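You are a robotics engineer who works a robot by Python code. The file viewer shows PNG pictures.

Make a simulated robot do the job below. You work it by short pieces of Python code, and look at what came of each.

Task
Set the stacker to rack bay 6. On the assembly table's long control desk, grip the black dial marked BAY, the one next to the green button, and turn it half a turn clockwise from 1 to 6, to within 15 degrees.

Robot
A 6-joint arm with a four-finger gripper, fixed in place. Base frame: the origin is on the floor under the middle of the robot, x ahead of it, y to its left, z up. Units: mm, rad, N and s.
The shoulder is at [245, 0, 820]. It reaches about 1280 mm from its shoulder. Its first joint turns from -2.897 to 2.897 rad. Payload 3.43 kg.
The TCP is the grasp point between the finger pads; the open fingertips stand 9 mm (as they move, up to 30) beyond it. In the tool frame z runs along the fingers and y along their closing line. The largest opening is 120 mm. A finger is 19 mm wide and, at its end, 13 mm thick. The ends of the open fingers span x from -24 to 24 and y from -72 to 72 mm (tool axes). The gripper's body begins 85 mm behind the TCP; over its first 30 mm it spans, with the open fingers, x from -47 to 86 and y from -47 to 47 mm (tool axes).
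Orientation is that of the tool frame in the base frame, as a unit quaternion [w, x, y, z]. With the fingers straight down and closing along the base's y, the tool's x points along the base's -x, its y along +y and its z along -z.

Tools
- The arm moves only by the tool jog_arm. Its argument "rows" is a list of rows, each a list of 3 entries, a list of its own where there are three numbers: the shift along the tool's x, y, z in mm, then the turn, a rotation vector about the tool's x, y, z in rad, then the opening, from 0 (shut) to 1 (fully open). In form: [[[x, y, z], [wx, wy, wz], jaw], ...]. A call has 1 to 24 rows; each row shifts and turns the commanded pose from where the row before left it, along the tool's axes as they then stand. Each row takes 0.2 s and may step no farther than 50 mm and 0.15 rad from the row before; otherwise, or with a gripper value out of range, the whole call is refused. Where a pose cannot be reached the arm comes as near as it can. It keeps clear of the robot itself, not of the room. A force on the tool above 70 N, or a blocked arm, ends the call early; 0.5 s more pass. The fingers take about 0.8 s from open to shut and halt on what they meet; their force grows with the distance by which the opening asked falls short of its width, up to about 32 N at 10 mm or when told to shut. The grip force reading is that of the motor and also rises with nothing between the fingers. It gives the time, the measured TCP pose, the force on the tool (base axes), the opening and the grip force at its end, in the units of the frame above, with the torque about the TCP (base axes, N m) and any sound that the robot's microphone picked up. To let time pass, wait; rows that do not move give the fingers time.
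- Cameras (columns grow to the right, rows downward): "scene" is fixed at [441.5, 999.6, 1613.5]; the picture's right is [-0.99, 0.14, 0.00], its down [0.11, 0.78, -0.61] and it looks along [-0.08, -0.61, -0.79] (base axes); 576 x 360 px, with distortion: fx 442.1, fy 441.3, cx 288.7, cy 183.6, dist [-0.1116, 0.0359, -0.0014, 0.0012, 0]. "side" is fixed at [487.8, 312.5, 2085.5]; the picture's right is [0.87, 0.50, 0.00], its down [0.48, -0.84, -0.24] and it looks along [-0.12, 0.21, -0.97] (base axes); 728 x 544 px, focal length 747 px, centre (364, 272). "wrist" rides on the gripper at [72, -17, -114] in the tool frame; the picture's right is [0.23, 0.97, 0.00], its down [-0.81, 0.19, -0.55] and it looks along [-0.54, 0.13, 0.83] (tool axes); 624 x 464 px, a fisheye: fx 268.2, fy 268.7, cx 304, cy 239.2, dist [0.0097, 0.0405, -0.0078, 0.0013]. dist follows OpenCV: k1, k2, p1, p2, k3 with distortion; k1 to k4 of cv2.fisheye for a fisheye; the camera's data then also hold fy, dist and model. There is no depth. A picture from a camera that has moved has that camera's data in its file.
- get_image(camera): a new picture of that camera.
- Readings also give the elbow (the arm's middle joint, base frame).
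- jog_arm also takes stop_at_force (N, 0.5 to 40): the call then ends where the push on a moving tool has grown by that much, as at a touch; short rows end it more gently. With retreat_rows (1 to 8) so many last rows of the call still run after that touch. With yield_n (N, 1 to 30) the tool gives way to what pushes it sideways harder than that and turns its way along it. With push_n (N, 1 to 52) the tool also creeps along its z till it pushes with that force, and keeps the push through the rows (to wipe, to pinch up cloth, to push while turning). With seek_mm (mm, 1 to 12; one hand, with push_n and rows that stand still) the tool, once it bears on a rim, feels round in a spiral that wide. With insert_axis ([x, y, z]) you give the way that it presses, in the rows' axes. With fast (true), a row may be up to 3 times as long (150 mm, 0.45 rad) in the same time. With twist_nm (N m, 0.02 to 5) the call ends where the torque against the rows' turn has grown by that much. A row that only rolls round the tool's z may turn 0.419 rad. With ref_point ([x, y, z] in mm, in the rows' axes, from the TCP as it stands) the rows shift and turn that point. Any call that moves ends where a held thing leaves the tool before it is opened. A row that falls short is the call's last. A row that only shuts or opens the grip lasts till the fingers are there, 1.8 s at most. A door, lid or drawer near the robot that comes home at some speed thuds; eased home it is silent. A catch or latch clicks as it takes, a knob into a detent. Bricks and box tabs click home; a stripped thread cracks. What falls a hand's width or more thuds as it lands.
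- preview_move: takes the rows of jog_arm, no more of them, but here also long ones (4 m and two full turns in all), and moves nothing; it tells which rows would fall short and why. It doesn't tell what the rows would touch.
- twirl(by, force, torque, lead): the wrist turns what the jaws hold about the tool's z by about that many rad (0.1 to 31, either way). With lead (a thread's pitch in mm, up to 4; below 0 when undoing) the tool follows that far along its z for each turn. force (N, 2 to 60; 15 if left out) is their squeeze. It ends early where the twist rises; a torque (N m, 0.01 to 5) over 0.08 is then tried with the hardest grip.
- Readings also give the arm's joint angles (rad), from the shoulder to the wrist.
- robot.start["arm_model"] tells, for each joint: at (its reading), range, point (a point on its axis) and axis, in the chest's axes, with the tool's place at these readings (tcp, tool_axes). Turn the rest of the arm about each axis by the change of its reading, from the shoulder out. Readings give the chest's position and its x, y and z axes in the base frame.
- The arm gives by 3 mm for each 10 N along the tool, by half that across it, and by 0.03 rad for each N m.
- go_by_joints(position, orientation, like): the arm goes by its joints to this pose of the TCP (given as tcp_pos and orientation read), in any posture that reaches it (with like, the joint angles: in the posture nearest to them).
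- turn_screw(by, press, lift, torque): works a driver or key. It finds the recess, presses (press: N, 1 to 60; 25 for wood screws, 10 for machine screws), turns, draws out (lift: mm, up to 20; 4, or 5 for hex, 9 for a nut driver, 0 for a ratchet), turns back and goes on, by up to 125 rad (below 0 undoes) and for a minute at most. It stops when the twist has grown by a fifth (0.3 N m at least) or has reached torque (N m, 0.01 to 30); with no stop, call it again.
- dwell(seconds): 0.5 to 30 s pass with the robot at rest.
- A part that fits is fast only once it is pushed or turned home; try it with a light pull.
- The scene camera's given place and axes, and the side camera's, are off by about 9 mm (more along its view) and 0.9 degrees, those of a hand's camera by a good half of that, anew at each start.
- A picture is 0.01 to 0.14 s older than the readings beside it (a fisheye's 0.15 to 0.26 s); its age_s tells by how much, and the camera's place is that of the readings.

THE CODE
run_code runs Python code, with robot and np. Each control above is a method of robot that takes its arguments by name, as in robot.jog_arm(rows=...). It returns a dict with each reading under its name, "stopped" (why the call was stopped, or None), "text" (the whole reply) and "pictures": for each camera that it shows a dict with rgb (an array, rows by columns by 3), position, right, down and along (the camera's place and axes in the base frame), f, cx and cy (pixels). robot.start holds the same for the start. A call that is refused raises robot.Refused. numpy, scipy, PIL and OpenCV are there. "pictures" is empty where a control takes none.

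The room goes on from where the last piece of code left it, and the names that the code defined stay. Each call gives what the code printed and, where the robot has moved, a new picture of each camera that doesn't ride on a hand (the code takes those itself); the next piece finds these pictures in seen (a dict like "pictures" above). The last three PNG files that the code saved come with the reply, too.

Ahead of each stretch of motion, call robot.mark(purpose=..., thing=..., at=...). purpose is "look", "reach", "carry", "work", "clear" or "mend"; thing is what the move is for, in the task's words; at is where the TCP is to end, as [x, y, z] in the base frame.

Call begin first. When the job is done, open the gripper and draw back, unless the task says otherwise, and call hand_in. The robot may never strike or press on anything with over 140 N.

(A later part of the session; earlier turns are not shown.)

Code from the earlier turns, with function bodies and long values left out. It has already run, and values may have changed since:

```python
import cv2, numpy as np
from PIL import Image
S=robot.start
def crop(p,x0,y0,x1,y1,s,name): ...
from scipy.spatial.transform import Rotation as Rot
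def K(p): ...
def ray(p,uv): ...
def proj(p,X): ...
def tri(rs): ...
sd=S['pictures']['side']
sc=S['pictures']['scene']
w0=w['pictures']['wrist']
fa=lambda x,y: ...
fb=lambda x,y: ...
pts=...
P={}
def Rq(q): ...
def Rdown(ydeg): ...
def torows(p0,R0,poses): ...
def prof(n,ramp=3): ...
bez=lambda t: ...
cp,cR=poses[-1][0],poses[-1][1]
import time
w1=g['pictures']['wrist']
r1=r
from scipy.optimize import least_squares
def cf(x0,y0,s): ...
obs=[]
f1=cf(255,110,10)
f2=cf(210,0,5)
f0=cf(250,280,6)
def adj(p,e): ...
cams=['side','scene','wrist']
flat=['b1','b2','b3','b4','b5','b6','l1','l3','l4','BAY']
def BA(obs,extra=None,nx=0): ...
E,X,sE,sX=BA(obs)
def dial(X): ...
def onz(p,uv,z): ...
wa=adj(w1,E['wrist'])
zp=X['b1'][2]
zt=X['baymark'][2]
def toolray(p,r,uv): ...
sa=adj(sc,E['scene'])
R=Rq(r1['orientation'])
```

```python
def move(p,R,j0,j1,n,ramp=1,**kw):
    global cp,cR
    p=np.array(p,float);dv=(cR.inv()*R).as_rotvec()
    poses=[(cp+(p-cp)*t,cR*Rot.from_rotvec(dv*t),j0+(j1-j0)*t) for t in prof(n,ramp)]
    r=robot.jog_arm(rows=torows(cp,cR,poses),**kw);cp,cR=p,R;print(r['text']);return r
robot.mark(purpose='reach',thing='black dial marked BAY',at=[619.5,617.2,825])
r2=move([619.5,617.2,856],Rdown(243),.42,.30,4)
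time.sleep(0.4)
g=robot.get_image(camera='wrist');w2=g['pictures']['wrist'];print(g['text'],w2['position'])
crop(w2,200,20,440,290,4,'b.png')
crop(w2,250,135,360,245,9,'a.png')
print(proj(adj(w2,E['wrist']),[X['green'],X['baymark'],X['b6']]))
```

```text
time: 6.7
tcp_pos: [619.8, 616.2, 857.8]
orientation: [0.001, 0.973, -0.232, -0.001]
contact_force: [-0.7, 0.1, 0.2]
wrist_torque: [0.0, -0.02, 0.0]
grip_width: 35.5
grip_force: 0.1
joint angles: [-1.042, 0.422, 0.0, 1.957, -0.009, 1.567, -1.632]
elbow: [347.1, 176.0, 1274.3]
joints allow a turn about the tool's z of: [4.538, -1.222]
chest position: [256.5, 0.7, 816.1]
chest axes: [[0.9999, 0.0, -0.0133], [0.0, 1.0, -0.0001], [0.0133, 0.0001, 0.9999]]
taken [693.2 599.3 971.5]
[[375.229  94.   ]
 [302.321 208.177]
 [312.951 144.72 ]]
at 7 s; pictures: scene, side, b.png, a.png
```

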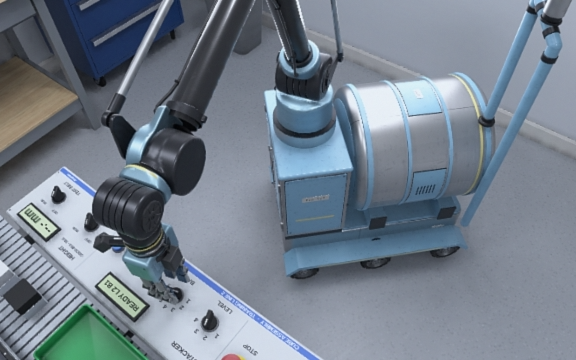

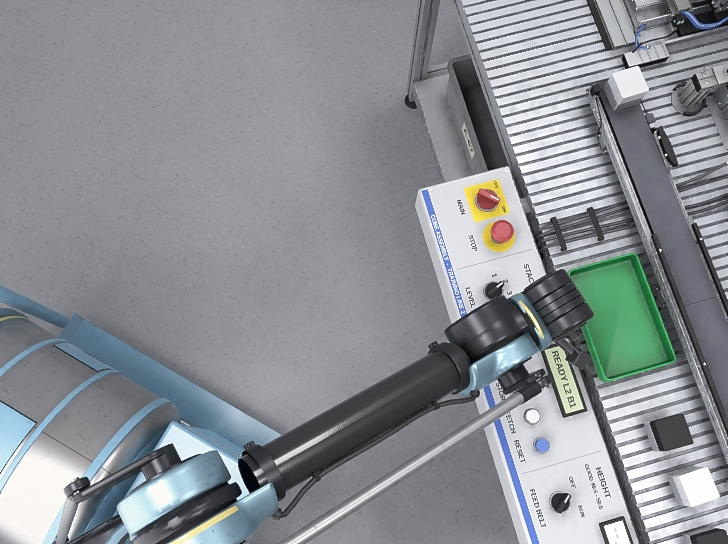

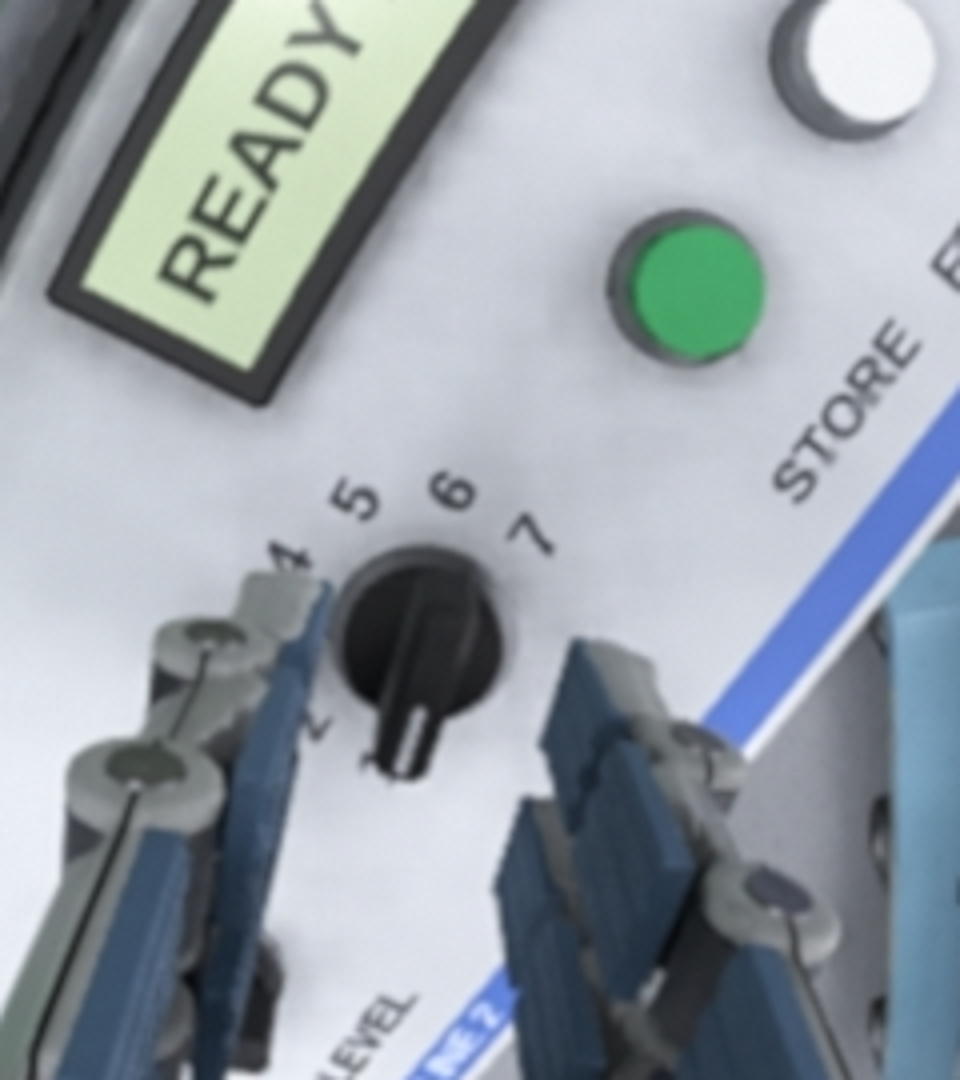

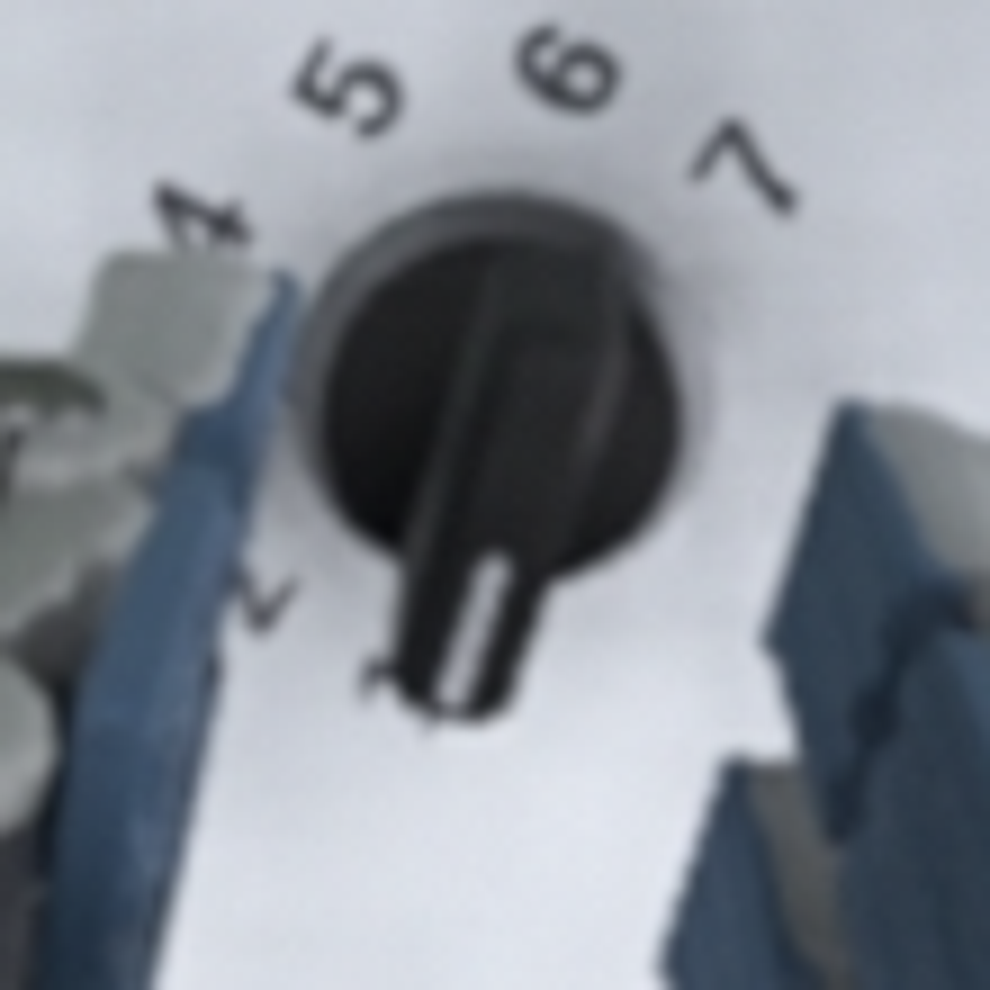

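```python
f3=cf(250,135,9);f4=cf(200,20,4)
obs2=list(obs)
for k,v in {'b4':(203,225),'b5':(352,90),'b6':(568,73),'baymark':(475,630)}.items(): obs2.append(('wrist',w2,k,f3(*v)))
for k,v in {'green':(699,291),'white':(870,57),'d1':(264,409),'d2':(45,298)}.items(): obs2.append(('wrist',w2,k,f4(*v)))
def extra(E,X,v):
    o=[]
    wa=adj(w2,E['wrist']);R=Rq(r2['orientation']);h=r2['grip_width']/2+v[1];z=29+v[0];a=v[2]
    for t,uv in [((24+a,-h,z),f3(297,278)),((24+a,h,z),f3(838,400)),((5-a,h,z),f3(760,640)),((-5+a,h,z),f3(724,760)),((-24-a,h,z),f3(660,968))]:
        o.append((proj(wa,R.apply(t)+r2['tcp_pos'])[0]-uv)/.6)
    o.append(v/[1.5,1,.7]);return np.concatenate(o)
for ex,nx in((None,0),(extra,3)):
    E,X,sE,sX=BA(obs2,ex,nx);print(E['wrist'])
    for k in ('b1','b6','baymark'):print(k,X[k].round(1),sX[k].round(1))
    D=dial(X);wa=adj(w2,E['wrist']);zp=X['b1'][2];zt=X['baymark'][2]
    print('skirt',[onz(wa,f3(502,418),zp+h) for h in (4,8,12)])
    print('bar',[onz(wa,f3(*v),zt) for v in [(560,345),(450,720),(500,555),(450,705)]])
```

```text
cost 37.952143308348425 82 []
[-1.332  0.48   7.594  0.007  0.002  0.004]
b1 [590.2 631.6 769. ] [1.3 1.1 3.7]
b6 [643.6 604.6 769. ] [1.4 1.2 3.7]
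baymark [609.7 620.9 798.8] [1.3 1.1 3.6]
centre [616.999 617.602  29.517] 152.74189266161892 0.8144231550176002
skirt [array([616.793, 616.806, 773.003]), array([618.294, 616.491, 777.003]), array([619.795, 616.177, 781.003])]
bar [array([631.026, 609.362, 798.817]), array([602.974, 624.612, 798.817]), array([615.759, 617.511, 798.817]), array([604.257, 624.288, 798.817])]
cost 51.05348566351303 92 [ 2.157  0.242 -0.456]
[ 0.374  2.722 -2.29   0.004 -0.001  0.008]
b1 [592.5 630.  778. ] [0.7 0.4 1.9]
b6 [646.  602.7 778. ] [0.6 0.3 1.9]
baymark [612.  619.2 807.7] [0.7 0.3 1.9]
centre [619.323 615.862  29.622] 152.45961517687286 0.8336381706110423
skirt [array([619.181, 615.045, 782.021]), array([620.694, 614.716, 786.021]), array([622.207, 614.387, 790.021])]
bar [array([633.434, 607.47 , 807.683]), array([605.277, 622.956, 807.683]), array([618.114, 615.744, 807.683]), array([606.568, 622.624, 807.683])]
at 7 s; pictures: none, as the robot has not moved
```

```python
def BA2():
    keys=list(P)
    sig={'side':[5,5,8,.009,.009,.009],'scene':[5,5,8,.009,.009,.009],'wrist':[3,3,4,.005,.005,.005]}
    ws=[w0,w1,w2];R0=Rq(S['orientation']).inv()
    wt=dict(w0);wt['position']=R0.apply(w0['position']-S['tcp_pos'])
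    for k in('right','down','along'):wt[k]=R0.apply(w0[k])
    def un(x): return {c:x[6*i:6*i+6] for i,c in enumerate(cams)},{k:x[18+3*i:21+3*i] for i,k in enumerate(keys)}
    def res(x):
        E,X=un(x);o=[E[c]/sig[c] for c in cams];v=x[-3:];N=x[-21:-3].reshape(3,6)
        o.append((N/[.6,.6,.6,.002,.002,.002]).ravel())
        C={id(sd):adj(sd,E['side']),id(sc):adj(sc,E['scene'])}
        for i,p in enumerate(ws):C[id(p)]=adj(p,E['wrist']+N[i])
        for c,p,k,uv in obs2: o.append((proj(C[id(p)],X[k])[0]-uv)/(0.7 if k[0] in 'dB' or k=='b1' else .3))
        z=np.array([X[k][2] for k in flat]);o.append((z-z.mean())/.2)
        for grp in (['d1','d2','d3','d4'],['green','white','blue']):
            z=np.array([X[k][2] for k in grp]);o.append((z-z.mean())/.5)
        wa=adj(wt,E['wrist']);h=r2['grip_width']/2+v[1];z=29+v[0];a=v[2]
        for t,uv in [((24+a,-h,z),f3(297,278)),((24+a,h,z),f3(838,400)),((5-a,h,z),f3(760,640)),((-5+a,h,z),f3(724,760)),((-24-a,h,z),f3(660,968))]:
            o.append((proj(wa,t)[0]-uv)/.6)
        o.append(v/[1,1,.7]);return np.concatenate(o)
    s=least_squares(res,np.concatenate([np.zeros(18)]+[P[k] for k in keys]+[np.zeros(21)]),x_scale='jac')
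    print(s.cost,len(s.fun)-len(s.x),s.x[-21:]);return un(s.x)
E,X=BA2();print(E['wrist'],X['b6'],X['baymark']);D=dial(X)
print(r2['tcp_pos'],w2['position']-cR.apply(Rq(S['orientation']).inv().apply(w0['position']-S['tcp_pos'])),cp)
```

```text
23.307329967643877 92 [-0.091  0.097 -0.047 -0.001 -0.001  0.     0.06  -0.837  0.768  0.001
  0.     0.001 -0.063  0.817 -0.583 -0.001  0.    -0.001  0.592  0.516
 -0.317]
[-0.131  0.068 -7.421 -0.007 -0.002  0.002] [649.611 603.069 785.382] [616.283 618.968 814.616]
centre [623.477 615.906  28.995] 152.6738677241951 0.7244995481141956
[619.8, 616.2, 857.8] [622.972 616.82  857.808] [619.5 617.2 856. ]
at 7 s; pictures: none, as the robot has not moved
```

```python
r3=move([620,616.5,822],Rdown(243),.30,.30,3,stop_at_force=6)
time.sleep(0.4)
g=robot.get_image(camera='wrist');w3=g['pictures']['wrist'];print(w3['position']-cR.apply([72,-17,-114]))
crop(w3,200,20,440,290,4,'b.png')
crop(w3,250,145,360,260,9,'a.png')
```

```text
time: 8.5
tcp_pos: [620.7, 615.4, 822.3]
orientation: [0.0, 0.973, -0.233, -0.001]
contact_force: [0.3, 0.3, 0.2]
wrist_torque: [0.0, 0.0, -0.05]
grip_width: 35.5
grip_force: 0.0
joint angles: [-1.038, 0.452, 0.0, 2.026, -0.009, 1.567, -1.634]
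elbow: [354.5, 187.3, 1268.4]
joints allow a turn about the tool's z of: [4.538, -1.222]
chest position: [256.5, 0.7, 816.1]
chest axes: [[0.9999, 0.0, -0.0133], [0.0, 1.0, -0.0001], [0.0133, 0.0001, 0.9999]]
[621.43 615.74 823.9 ]
at 8 s; pictures: scene, side, b.png, a.png
```

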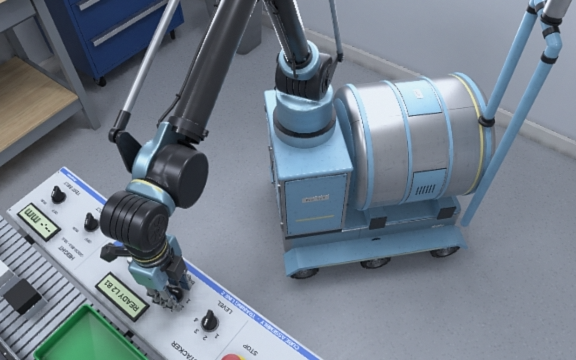

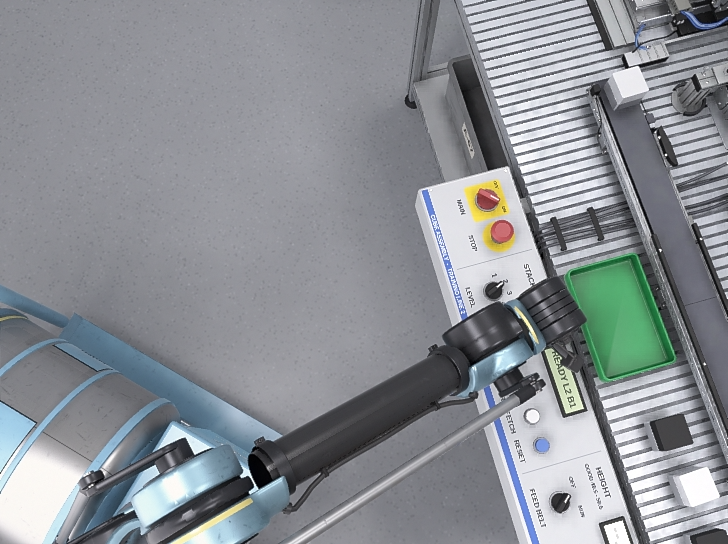

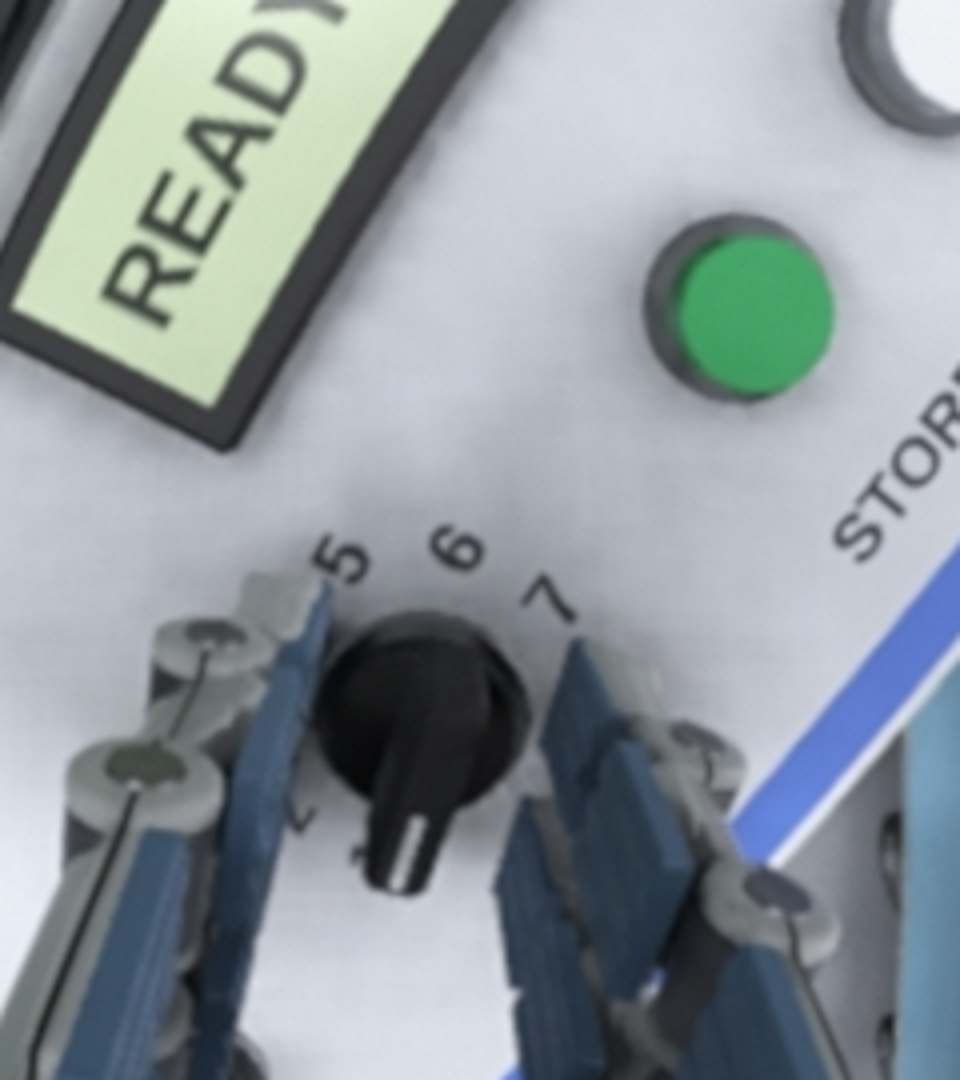

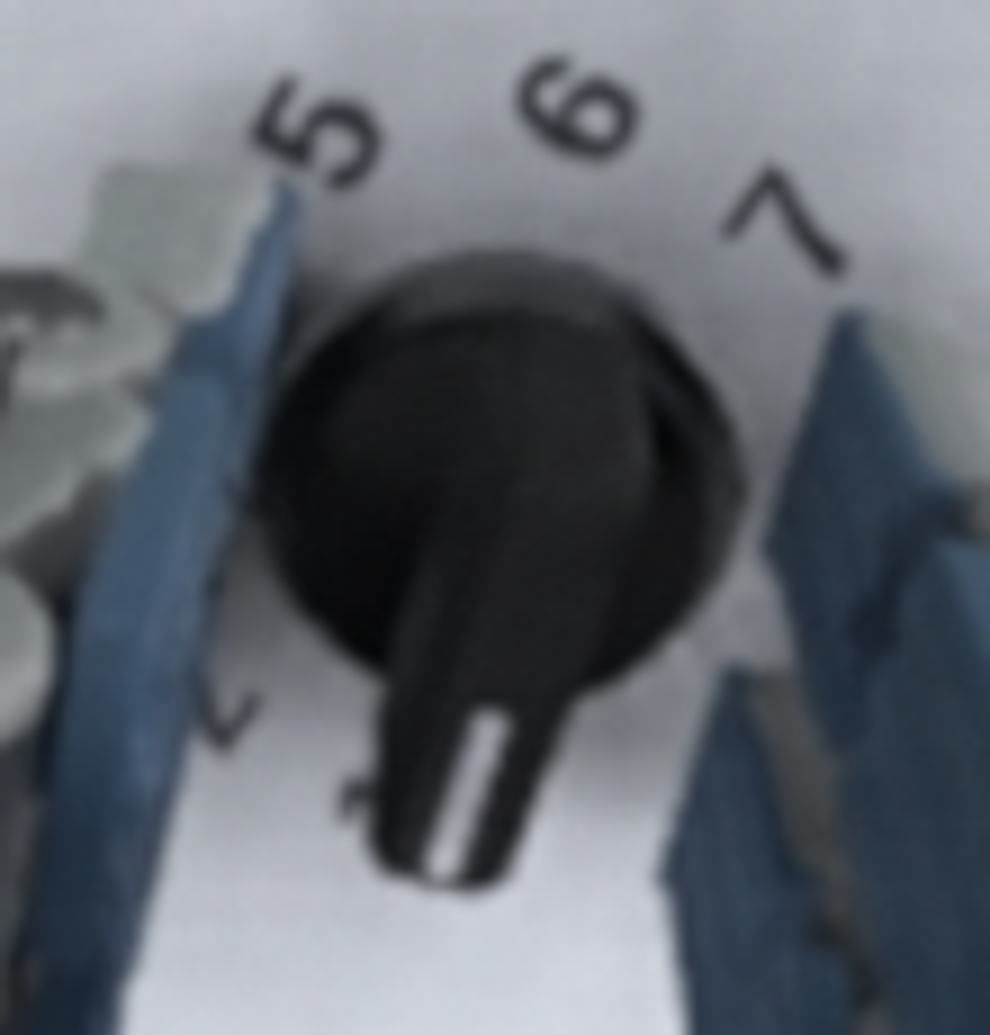

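```python
f5=cf(250,145,9)
obs3=list(obs2)
for k,v in {'b5':(320,133),'b6':(578,112),'baymark':(467,795)}.items(): obs3.append(('wrist',w3,k,f5(*v)))
for k,v in {'green':(756,315),'d1':(229,457)}.items(): obs3.append(('wrist',w3,k,f4(*v)))
R0i=Rq(S['orientation']).inv()
wt=dict(w0);wt['position']=np.array([72,-17,-114.])
for k in('right','down','along'):wt[k]=R0i.apply(w0[k])
def BA3():
    keys=list(P)
    sig={'side':[5,5,8,.009,.009,.009],'scene':[5,5,8,.009,.009,.009],'wrist':[3,3,4,.005,.005,.005]}
    ws=[w0,w1,w2,w3]
    def un(x): return {c:x[6*i:6*i+6] for i,c in enumerate(cams)},{k:x[18+3*i:21+3*i] for i,k in enumerate(keys)},x[-27:-3].reshape(4,6)
    def res(x):
        E,X,N=un(x);o=[E[c]/sig[c] for c in cams];v=x[-3:]
        o.append((N/[.6,.6,.6,.002,.002,.002]).ravel())
        C={id(sd):adj(sd,E['side']),id(sc):adj(sc,E['scene'])}
        for i,p in enumerate(ws):C[id(p)]=adj(p,E['wrist']+N[i])
        for c,p,k,uv in obs3: o.append((proj(C[id(p)],X[k])[0]-uv)/(0.7 if k[0] in 'dB' or k=='b1' else .3))
        z=np.array([X[k][2] for k in flat]);o.append((z-z.mean())/.2)
        for grp in (['d1','d2','d3','d4'],['green','white','blue']):
            z=np.array([X[k][2] for k in grp]);o.append((z-z.mean())/.5)
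        wa=adj(wt,E['wrist']);h=r2['grip_width']/2+v[1];z=29+v[0];a=v[2]
        for t,uv in [((24+a,-h,z),f3(297,278)),((24+a,h,z),f3(838,400)),((5-a,h,z),f3(760,640)),((-5+a,h,z),f3(724,760)),((-24-a,h,z),f3(660,968))]:
            o.append((proj(wa,t)[0]-uv)/.6)
        o.append(v/[1,1,.7]);return np.concatenate(o)
    s=least_squares(res,np.concatenate([np.zeros(18)]+[P[k] for k in keys]+[np.zeros(27)]),x_scale='jac')
    print(s.cost,len(s.fun)-len(s.x),s.x[-27:]);return un(s.x)
E,X,N=BA3();print(E['wrist'],X['b6'],X['baymark']);D=dial(X)
ax=lambda p:np.stack([p['right'],p['down'],p['along']],1)
wa=adj(w3,E['wrist']+N[3]);wta=adj(wt,E['wrist'])
tt=lambda x:wta['position']+ax(wta)@ax(wa).T@(x-wa['position'])
print('tool frame: centre on panel',tt(np.r_[D[:2],X['b6'][2]]),'mark',tt(X['baymark']))
print([tt(onz(wa,f5(*v),X['baymark'][2])) for v in [(493,707),(440,880),(570,470)]])
im=(np.clip(w3['rgb'][145:260,250:360]/90.,0,1)**.7*255).astype(np.uint8);Image.fromarray(im).resize((990,1035),Image.BICUBIC).save('a.png')
```

```text
24.635644894681963 102 [-0.113  0.05  -0.035 -0.001 -0.001  0.     0.148 -0.935  0.878  0.001
  0.     0.001  0.062  0.65  -0.48  -0.001  0.    -0.001 -0.248  0.253
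 -0.259 -0.001 -0.    -0.001  0.654  0.559 -0.286]
[ 0.204  1.511 -6.707 -0.005 -0.002  0.003] [648.375 602.841 785.094] [615.012 618.734 814.469]
centre [622.234 615.678  29.025] 152.66303415013 0.725879195863044
tool frame: centre on panel [ 0.785 -0.517 39.184] mark [-7.03   0.066  9.808]
[array([-0.269,  0.234,  9.809]), array([-13.837,  -0.15 ,   9.806]), array([16.643,  0.95 ,  9.813])]
at 8 s; pictures: a.png
```

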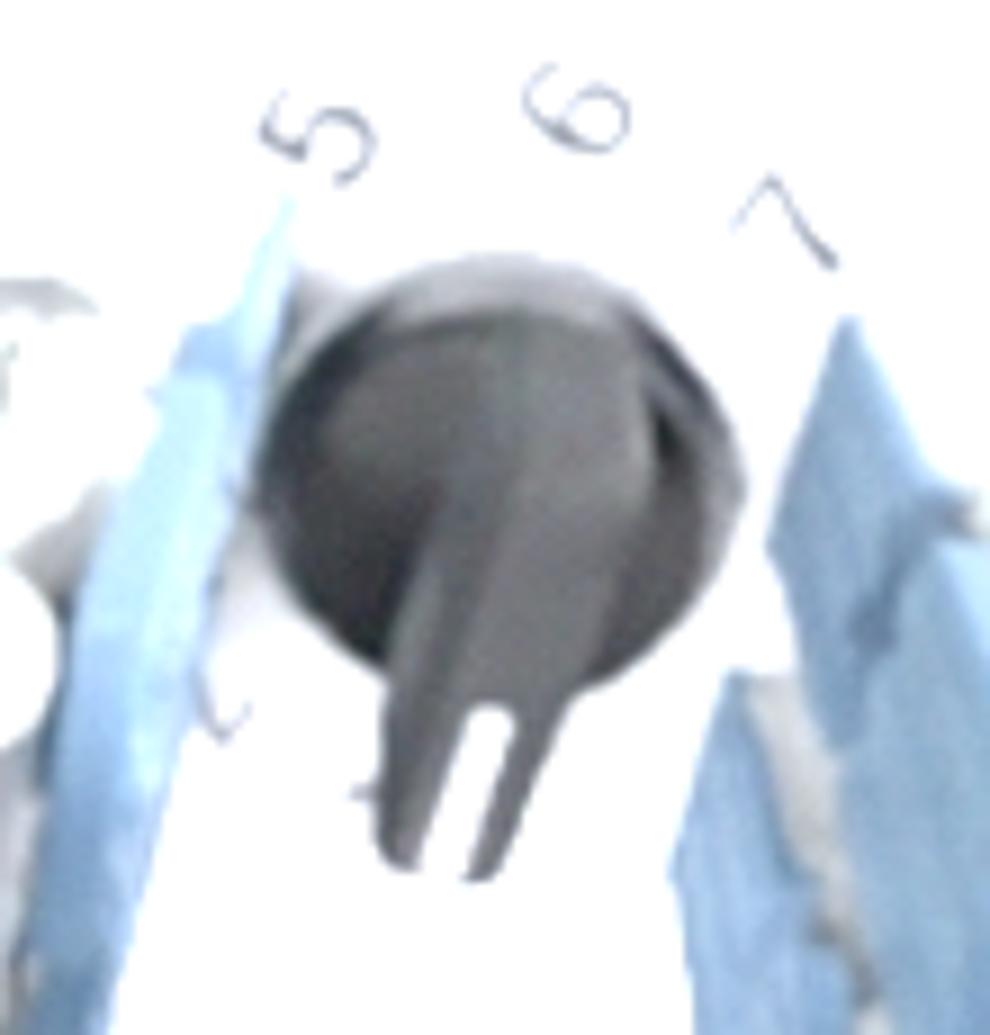

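```python
r4=move(cp+cR.apply([0.5,0,-1]),cR,0,0,1,ramp=0)
time.sleep(0.3)
w4=robot.get_image(camera='wrist')['pictures']['wrist'];crop(w4,200,60,440,330,4,'b.png')
```

```text
time: 9.1
tcp_pos: [620.2, 615.0, 822.9]
orientation: [0.001, 0.972, -0.233, 0.002]
contact_force: [-2.5, -4.3, 0.6]
wrist_torque: [-0.06, -0.02, 0.02]
grip_width: 28.9
grip_force: 32.0
joint angles: [-1.042, 0.45, 0.0, 2.025, -0.016, 1.566, -1.63]
elbow: [352.4, 185.9, 1267.8]
joints allow a turn about the tool's z of: [4.538, -1.222]
chest position: [256.5, 0.7, 816.0]
chest axes: [[0.9999, 0.0, -0.0133], [0.0, 1.0, 0.0], [0.0133, 0.0, 0.9999]]
at 9 s; pictures: scene, side, b.png
```

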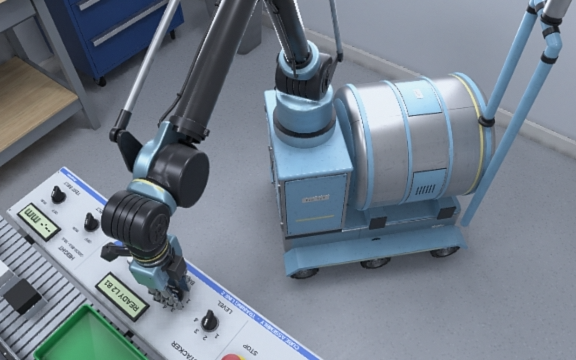

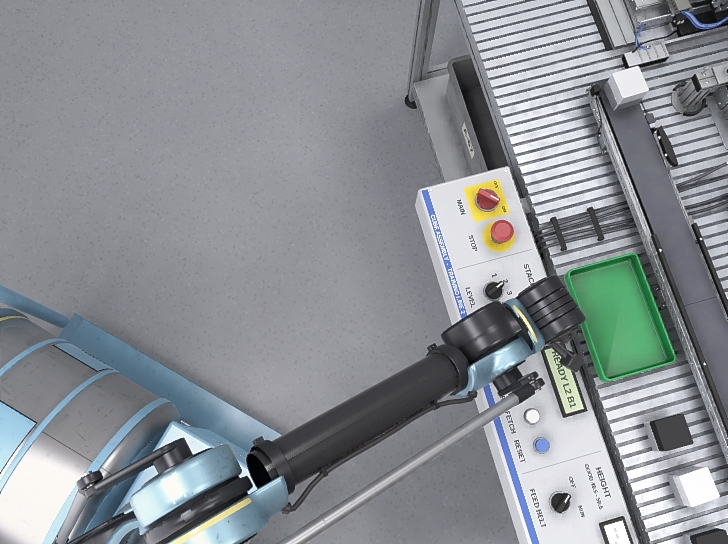

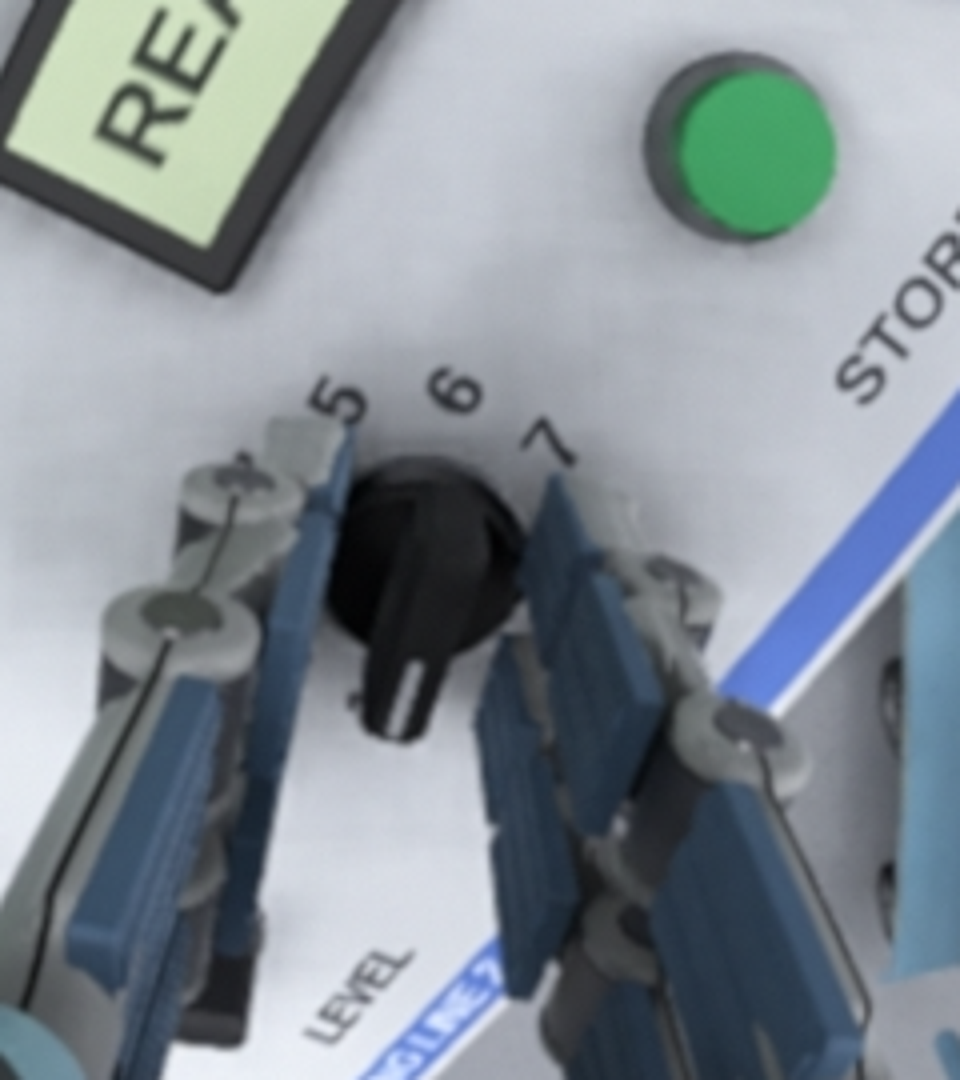

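```python
ims=[robot.get_image(camera='wrist')['pictures']['wrist']['rgb'].astype(float) for i in range(3)]
m=np.mean(ims,0)
im=(np.clip(m[155:255,260:360]/140.,0,1)**.6*255).astype(np.uint8);big=np.array(Image.fromarray(im).resize((1000,1000),Image.BICUBIC))
Image.fromarray(big).save('a.png')
th=np.linspace(0,2*np.pi,60)
for (rad,z,col) in [(18,40,(255,0,0)),(15,32,(0,200,0))]:
    uv=proj(wta,np.stack([.5+rad*np.cos(th),-.3+rad*np.sin(th),z+0*th],1))
    for u in ((uv-[260,155]+.5)*10).astype(int):cv2.circle(big,tuple(map(int,u)),2,col,-1)
for x in (24,5,-5,-24):
    for y in(-14.7,14.7):
        u=((proj(wta,[x,y,29.7])[0]-[260,155]+.5)*10).astype(int);cv2.circle(big,tuple(map(int,u)),4,(255,255,0),-1)
Image.fromarray(big).save('b.png')
crop(seen['scene'],135,250,210,320,13,'c.png')
```

```text
at 9 s; pictures: a.png, b.png, c.png
```

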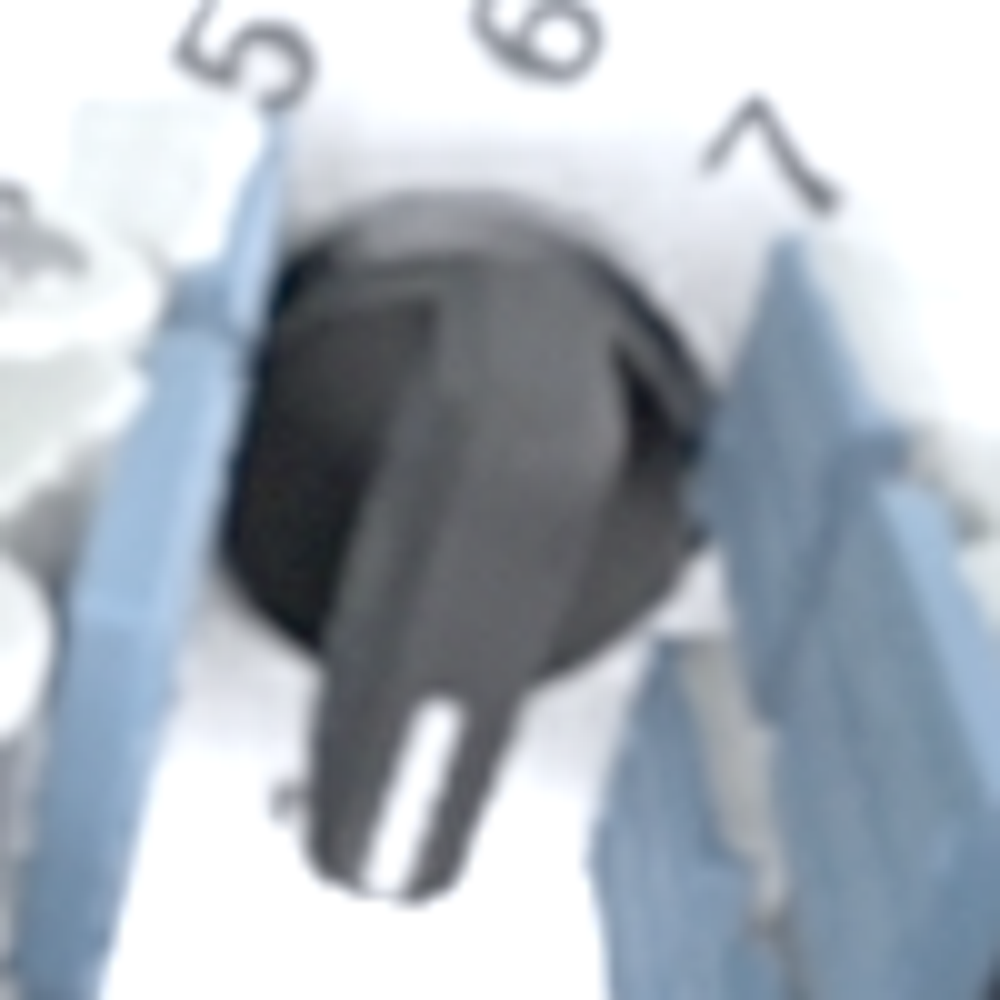

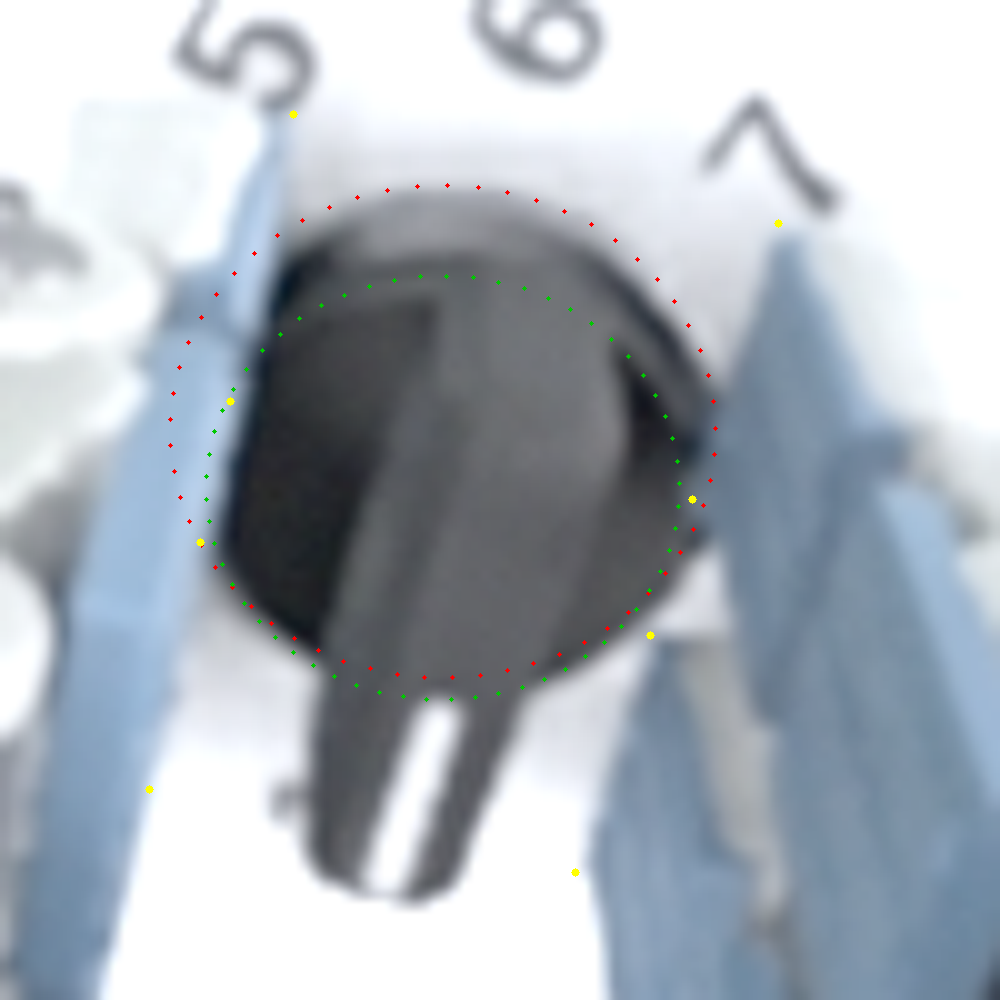

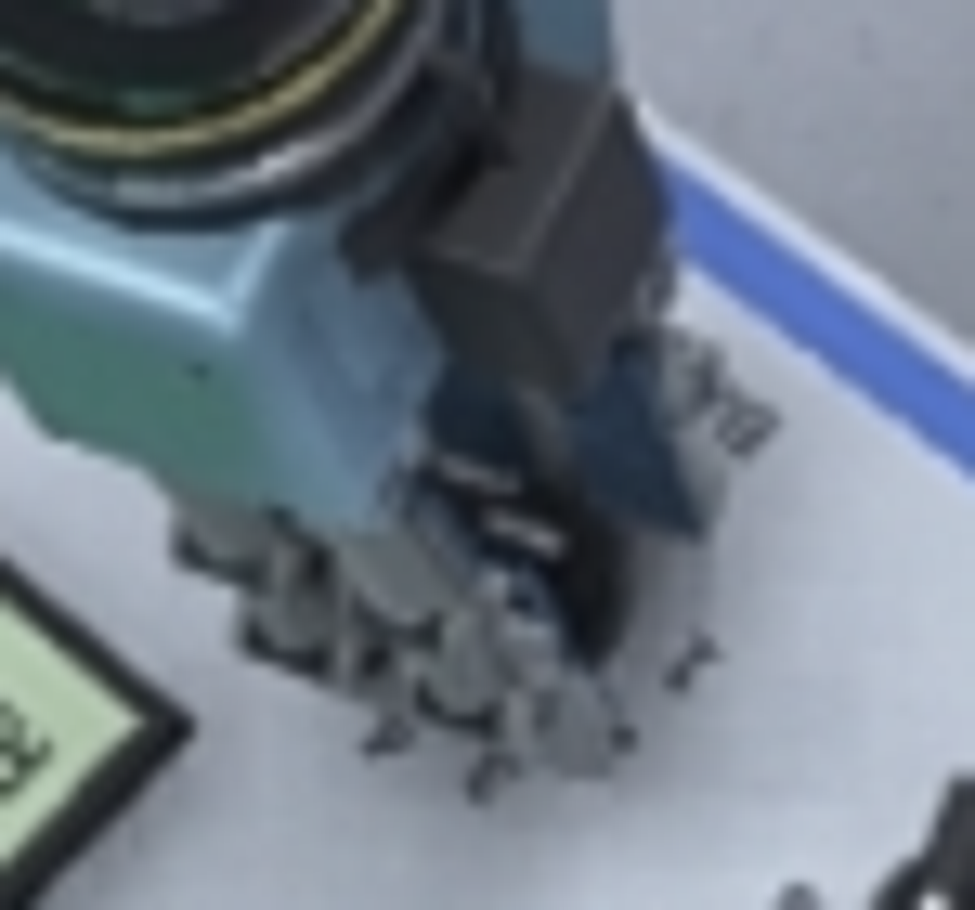

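```python
robot.mark(purpose='work',thing='black dial marked BAY',at=cp.tolist())
r5=move(cp+cR.apply([0.7,0.6,0]),Rdown(243-72),0,0,9,ramp=0,twist_nm=0.8)
time.sleep(0.3)
w5=robot.get_image(camera='wrist')['pictures']['wrist'];crop(w5,200,60,440,330,4,'b.png')
```

```text
time: 11.3
tcp_pos: [622.3, 615.9, 822.9]
orientation: [0.001, -0.649, 0.76, 0.002]
contact_force: [-0.6, 3.0, 0.7]
wrist_torque: [0.09, -0.22, 0.08]
grip_width: 28.9
grip_force: 32.3
joint angles: [-1.038, 0.452, 0.0, 2.023, -0.01, 1.564, -0.377]
elbow: [353.4, 187.0, 1266.4]
joints allow a turn about the tool's z of: [3.316, -2.618]
chest position: [256.6, 0.8, 816.0]
chest axes: [[0.9999, 0.0, -0.0134], [0.0, 1.0, -0.0003], [0.0134, 0.0003, 0.9999]]
heard: click, click
at 11 s; pictures: scene, side, b.png
```

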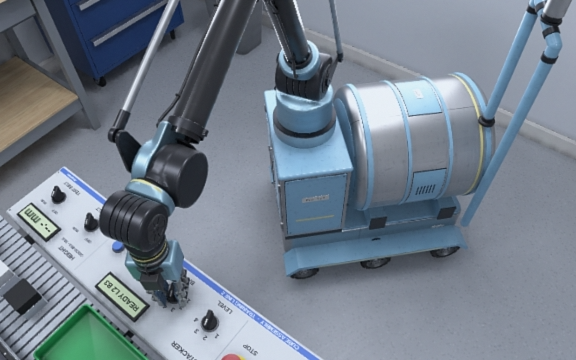

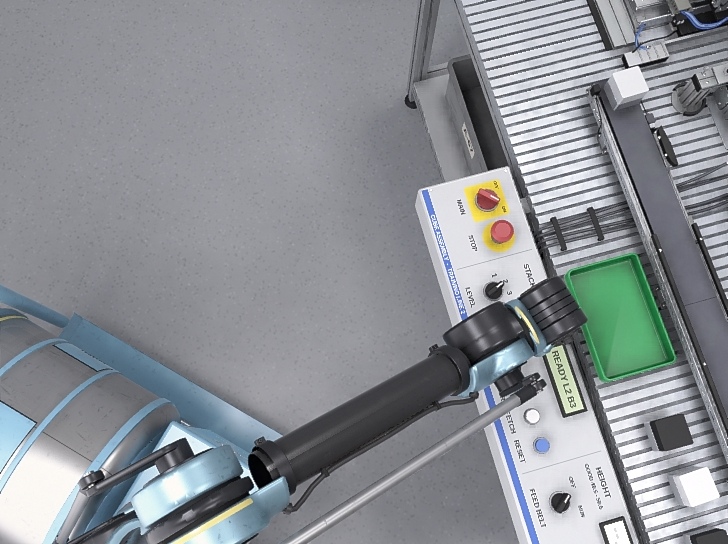

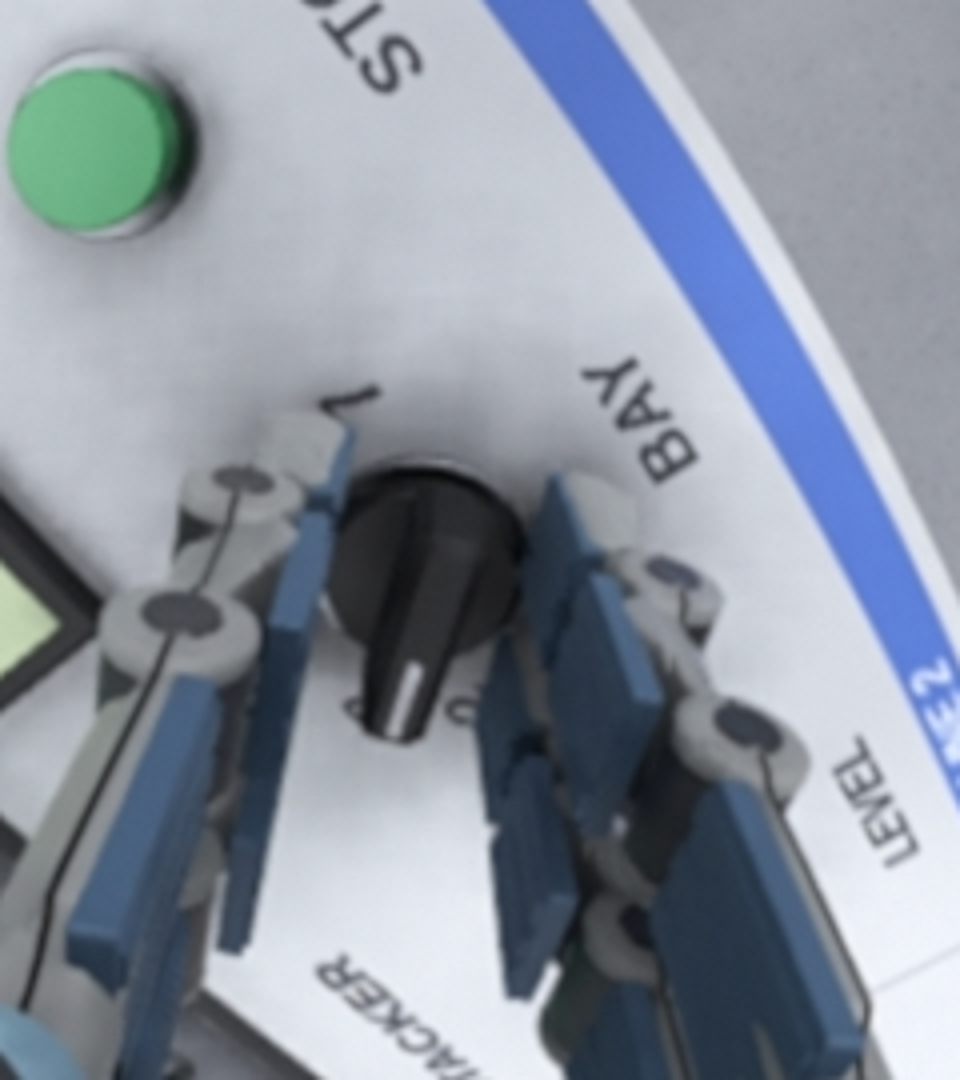

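```python
r6=move(cp,Rdown(63),0,0,11,ramp=1,twist_nm=0.8)
time.sleep(0.3)
w6=robot.get_image(camera='wrist')['pictures']['wrist'];crop(w6,200,60,440,330,4,'b.png')
crop(robot.get_image(camera='side')['pictures']['side'],460,260,600,470,4,'a.png')
```

```text
time: 13.9
tcp_pos: [623.6, 614.4, 823.7]
orientation: [0.002, 0.233, 0.973, -0.002]
contact_force: [6.1, -1.7, -0.7]
wrist_torque: [-0.18, -0.19, 0.05]
grip_width: 28.9
grip_force: 32.2
joint angles: [-1.037, 0.45, 0.0, 2.025, -0.017, 1.566, 1.508]
elbow: [356.7, 186.5, 1268.9]
joints allow a turn about the tool's z of: [1.396, -4.363]
chest position: [256.7, 0.7, 816.0]
chest axes: [[0.9999, 0.0, -0.0135], [0.0, 1.0, -0.0001], [0.0135, 0.0001, 0.9999]]
heard: click, click, click
at 14 s; pictures: scene, side, b.png, a.png
```

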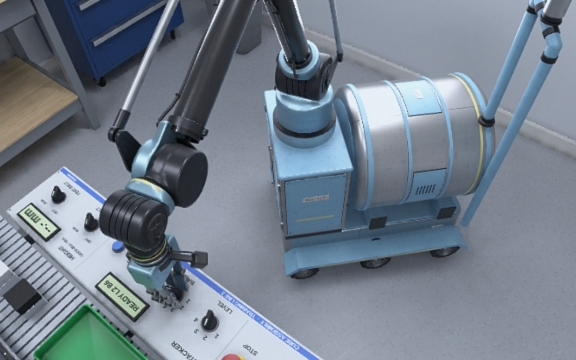

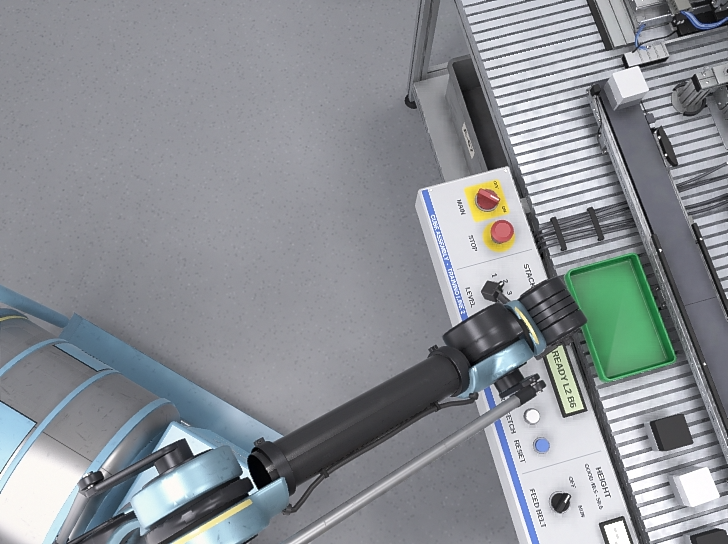

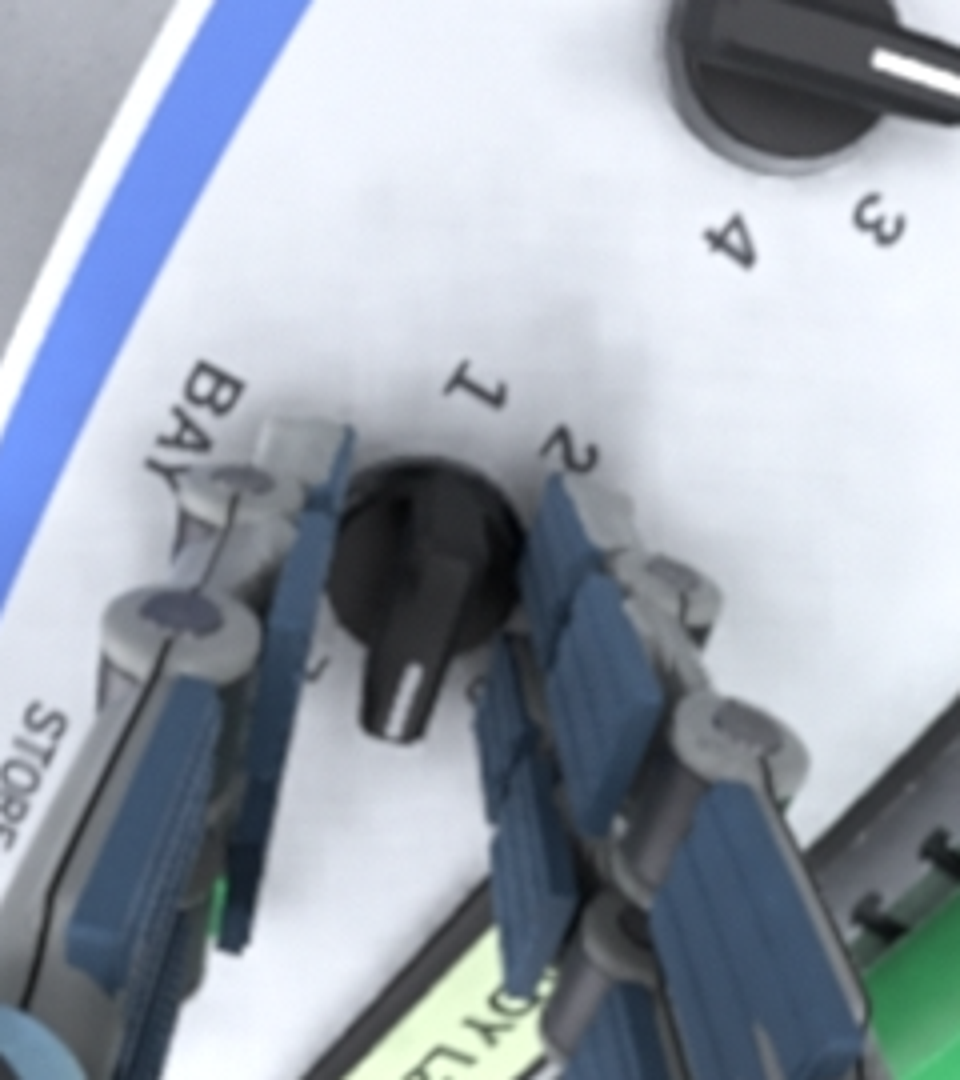

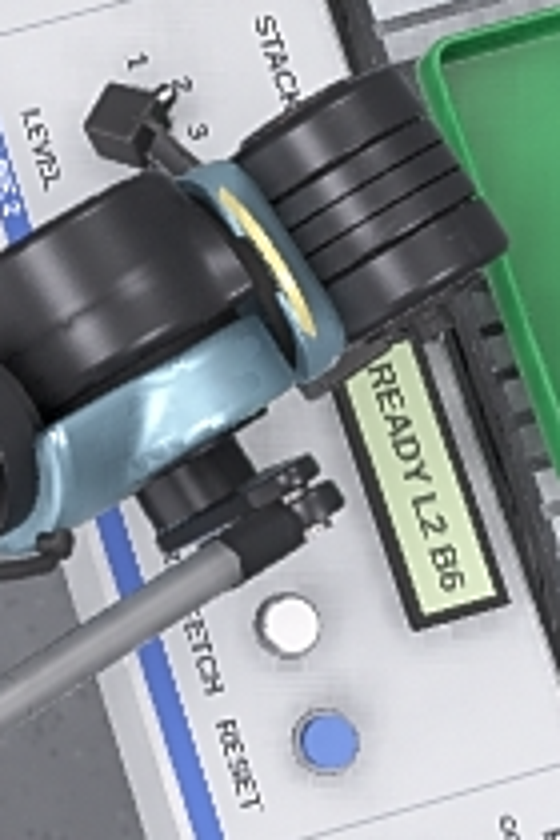

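```python
robot.mark(purpose='clear',thing='black dial marked BAY',at=(cp+[0,0,150]).tolist())
rows=[[[0,0,0],[0,0,0],.45]]+[[[0,0,-d],[0,0,0],j] for d,j in [(12,.5),(28,.62),(38,.78),(38,.92),(24,1),(10,1)]]
r7=robot.jog_arm(rows=rows);print(r7['text'])
time.sleep(0.4)
w7=robot.get_image(camera='wrist')['pictures']['wrist'];crop(w7,200,50,420,270,4,'b.png')
crop(w7,255,105,345,195,10,'a.png')
```

```text
time: 16.4
tcp_pos: [620.1, 614.0, 974.8]
orientation: [-0.002, 0.234, 0.972, 0.001]
contact_force: [-0.6, -0.2, 0.6]
wrist_torque: [0.02, 0.0, -0.02]
grip_width: 120.1
grip_force: 0.1
joint angles: [-1.04, 0.356, 0.0, 1.709, -0.009, 1.562, 1.513]
elbow: [334.1, 150.8, 1287.5]
joints allow a turn about the tool's z of: [1.396, -4.363]
chest position: [256.5, 0.7, 816.0]
chest axes: [[0.9999, 0.0, -0.0133], [0.0, 1.0, -0.0001], [0.0133, 0.0001, 0.9999]]
at 16 s; pictures: scene, side, b.png, a.png
```

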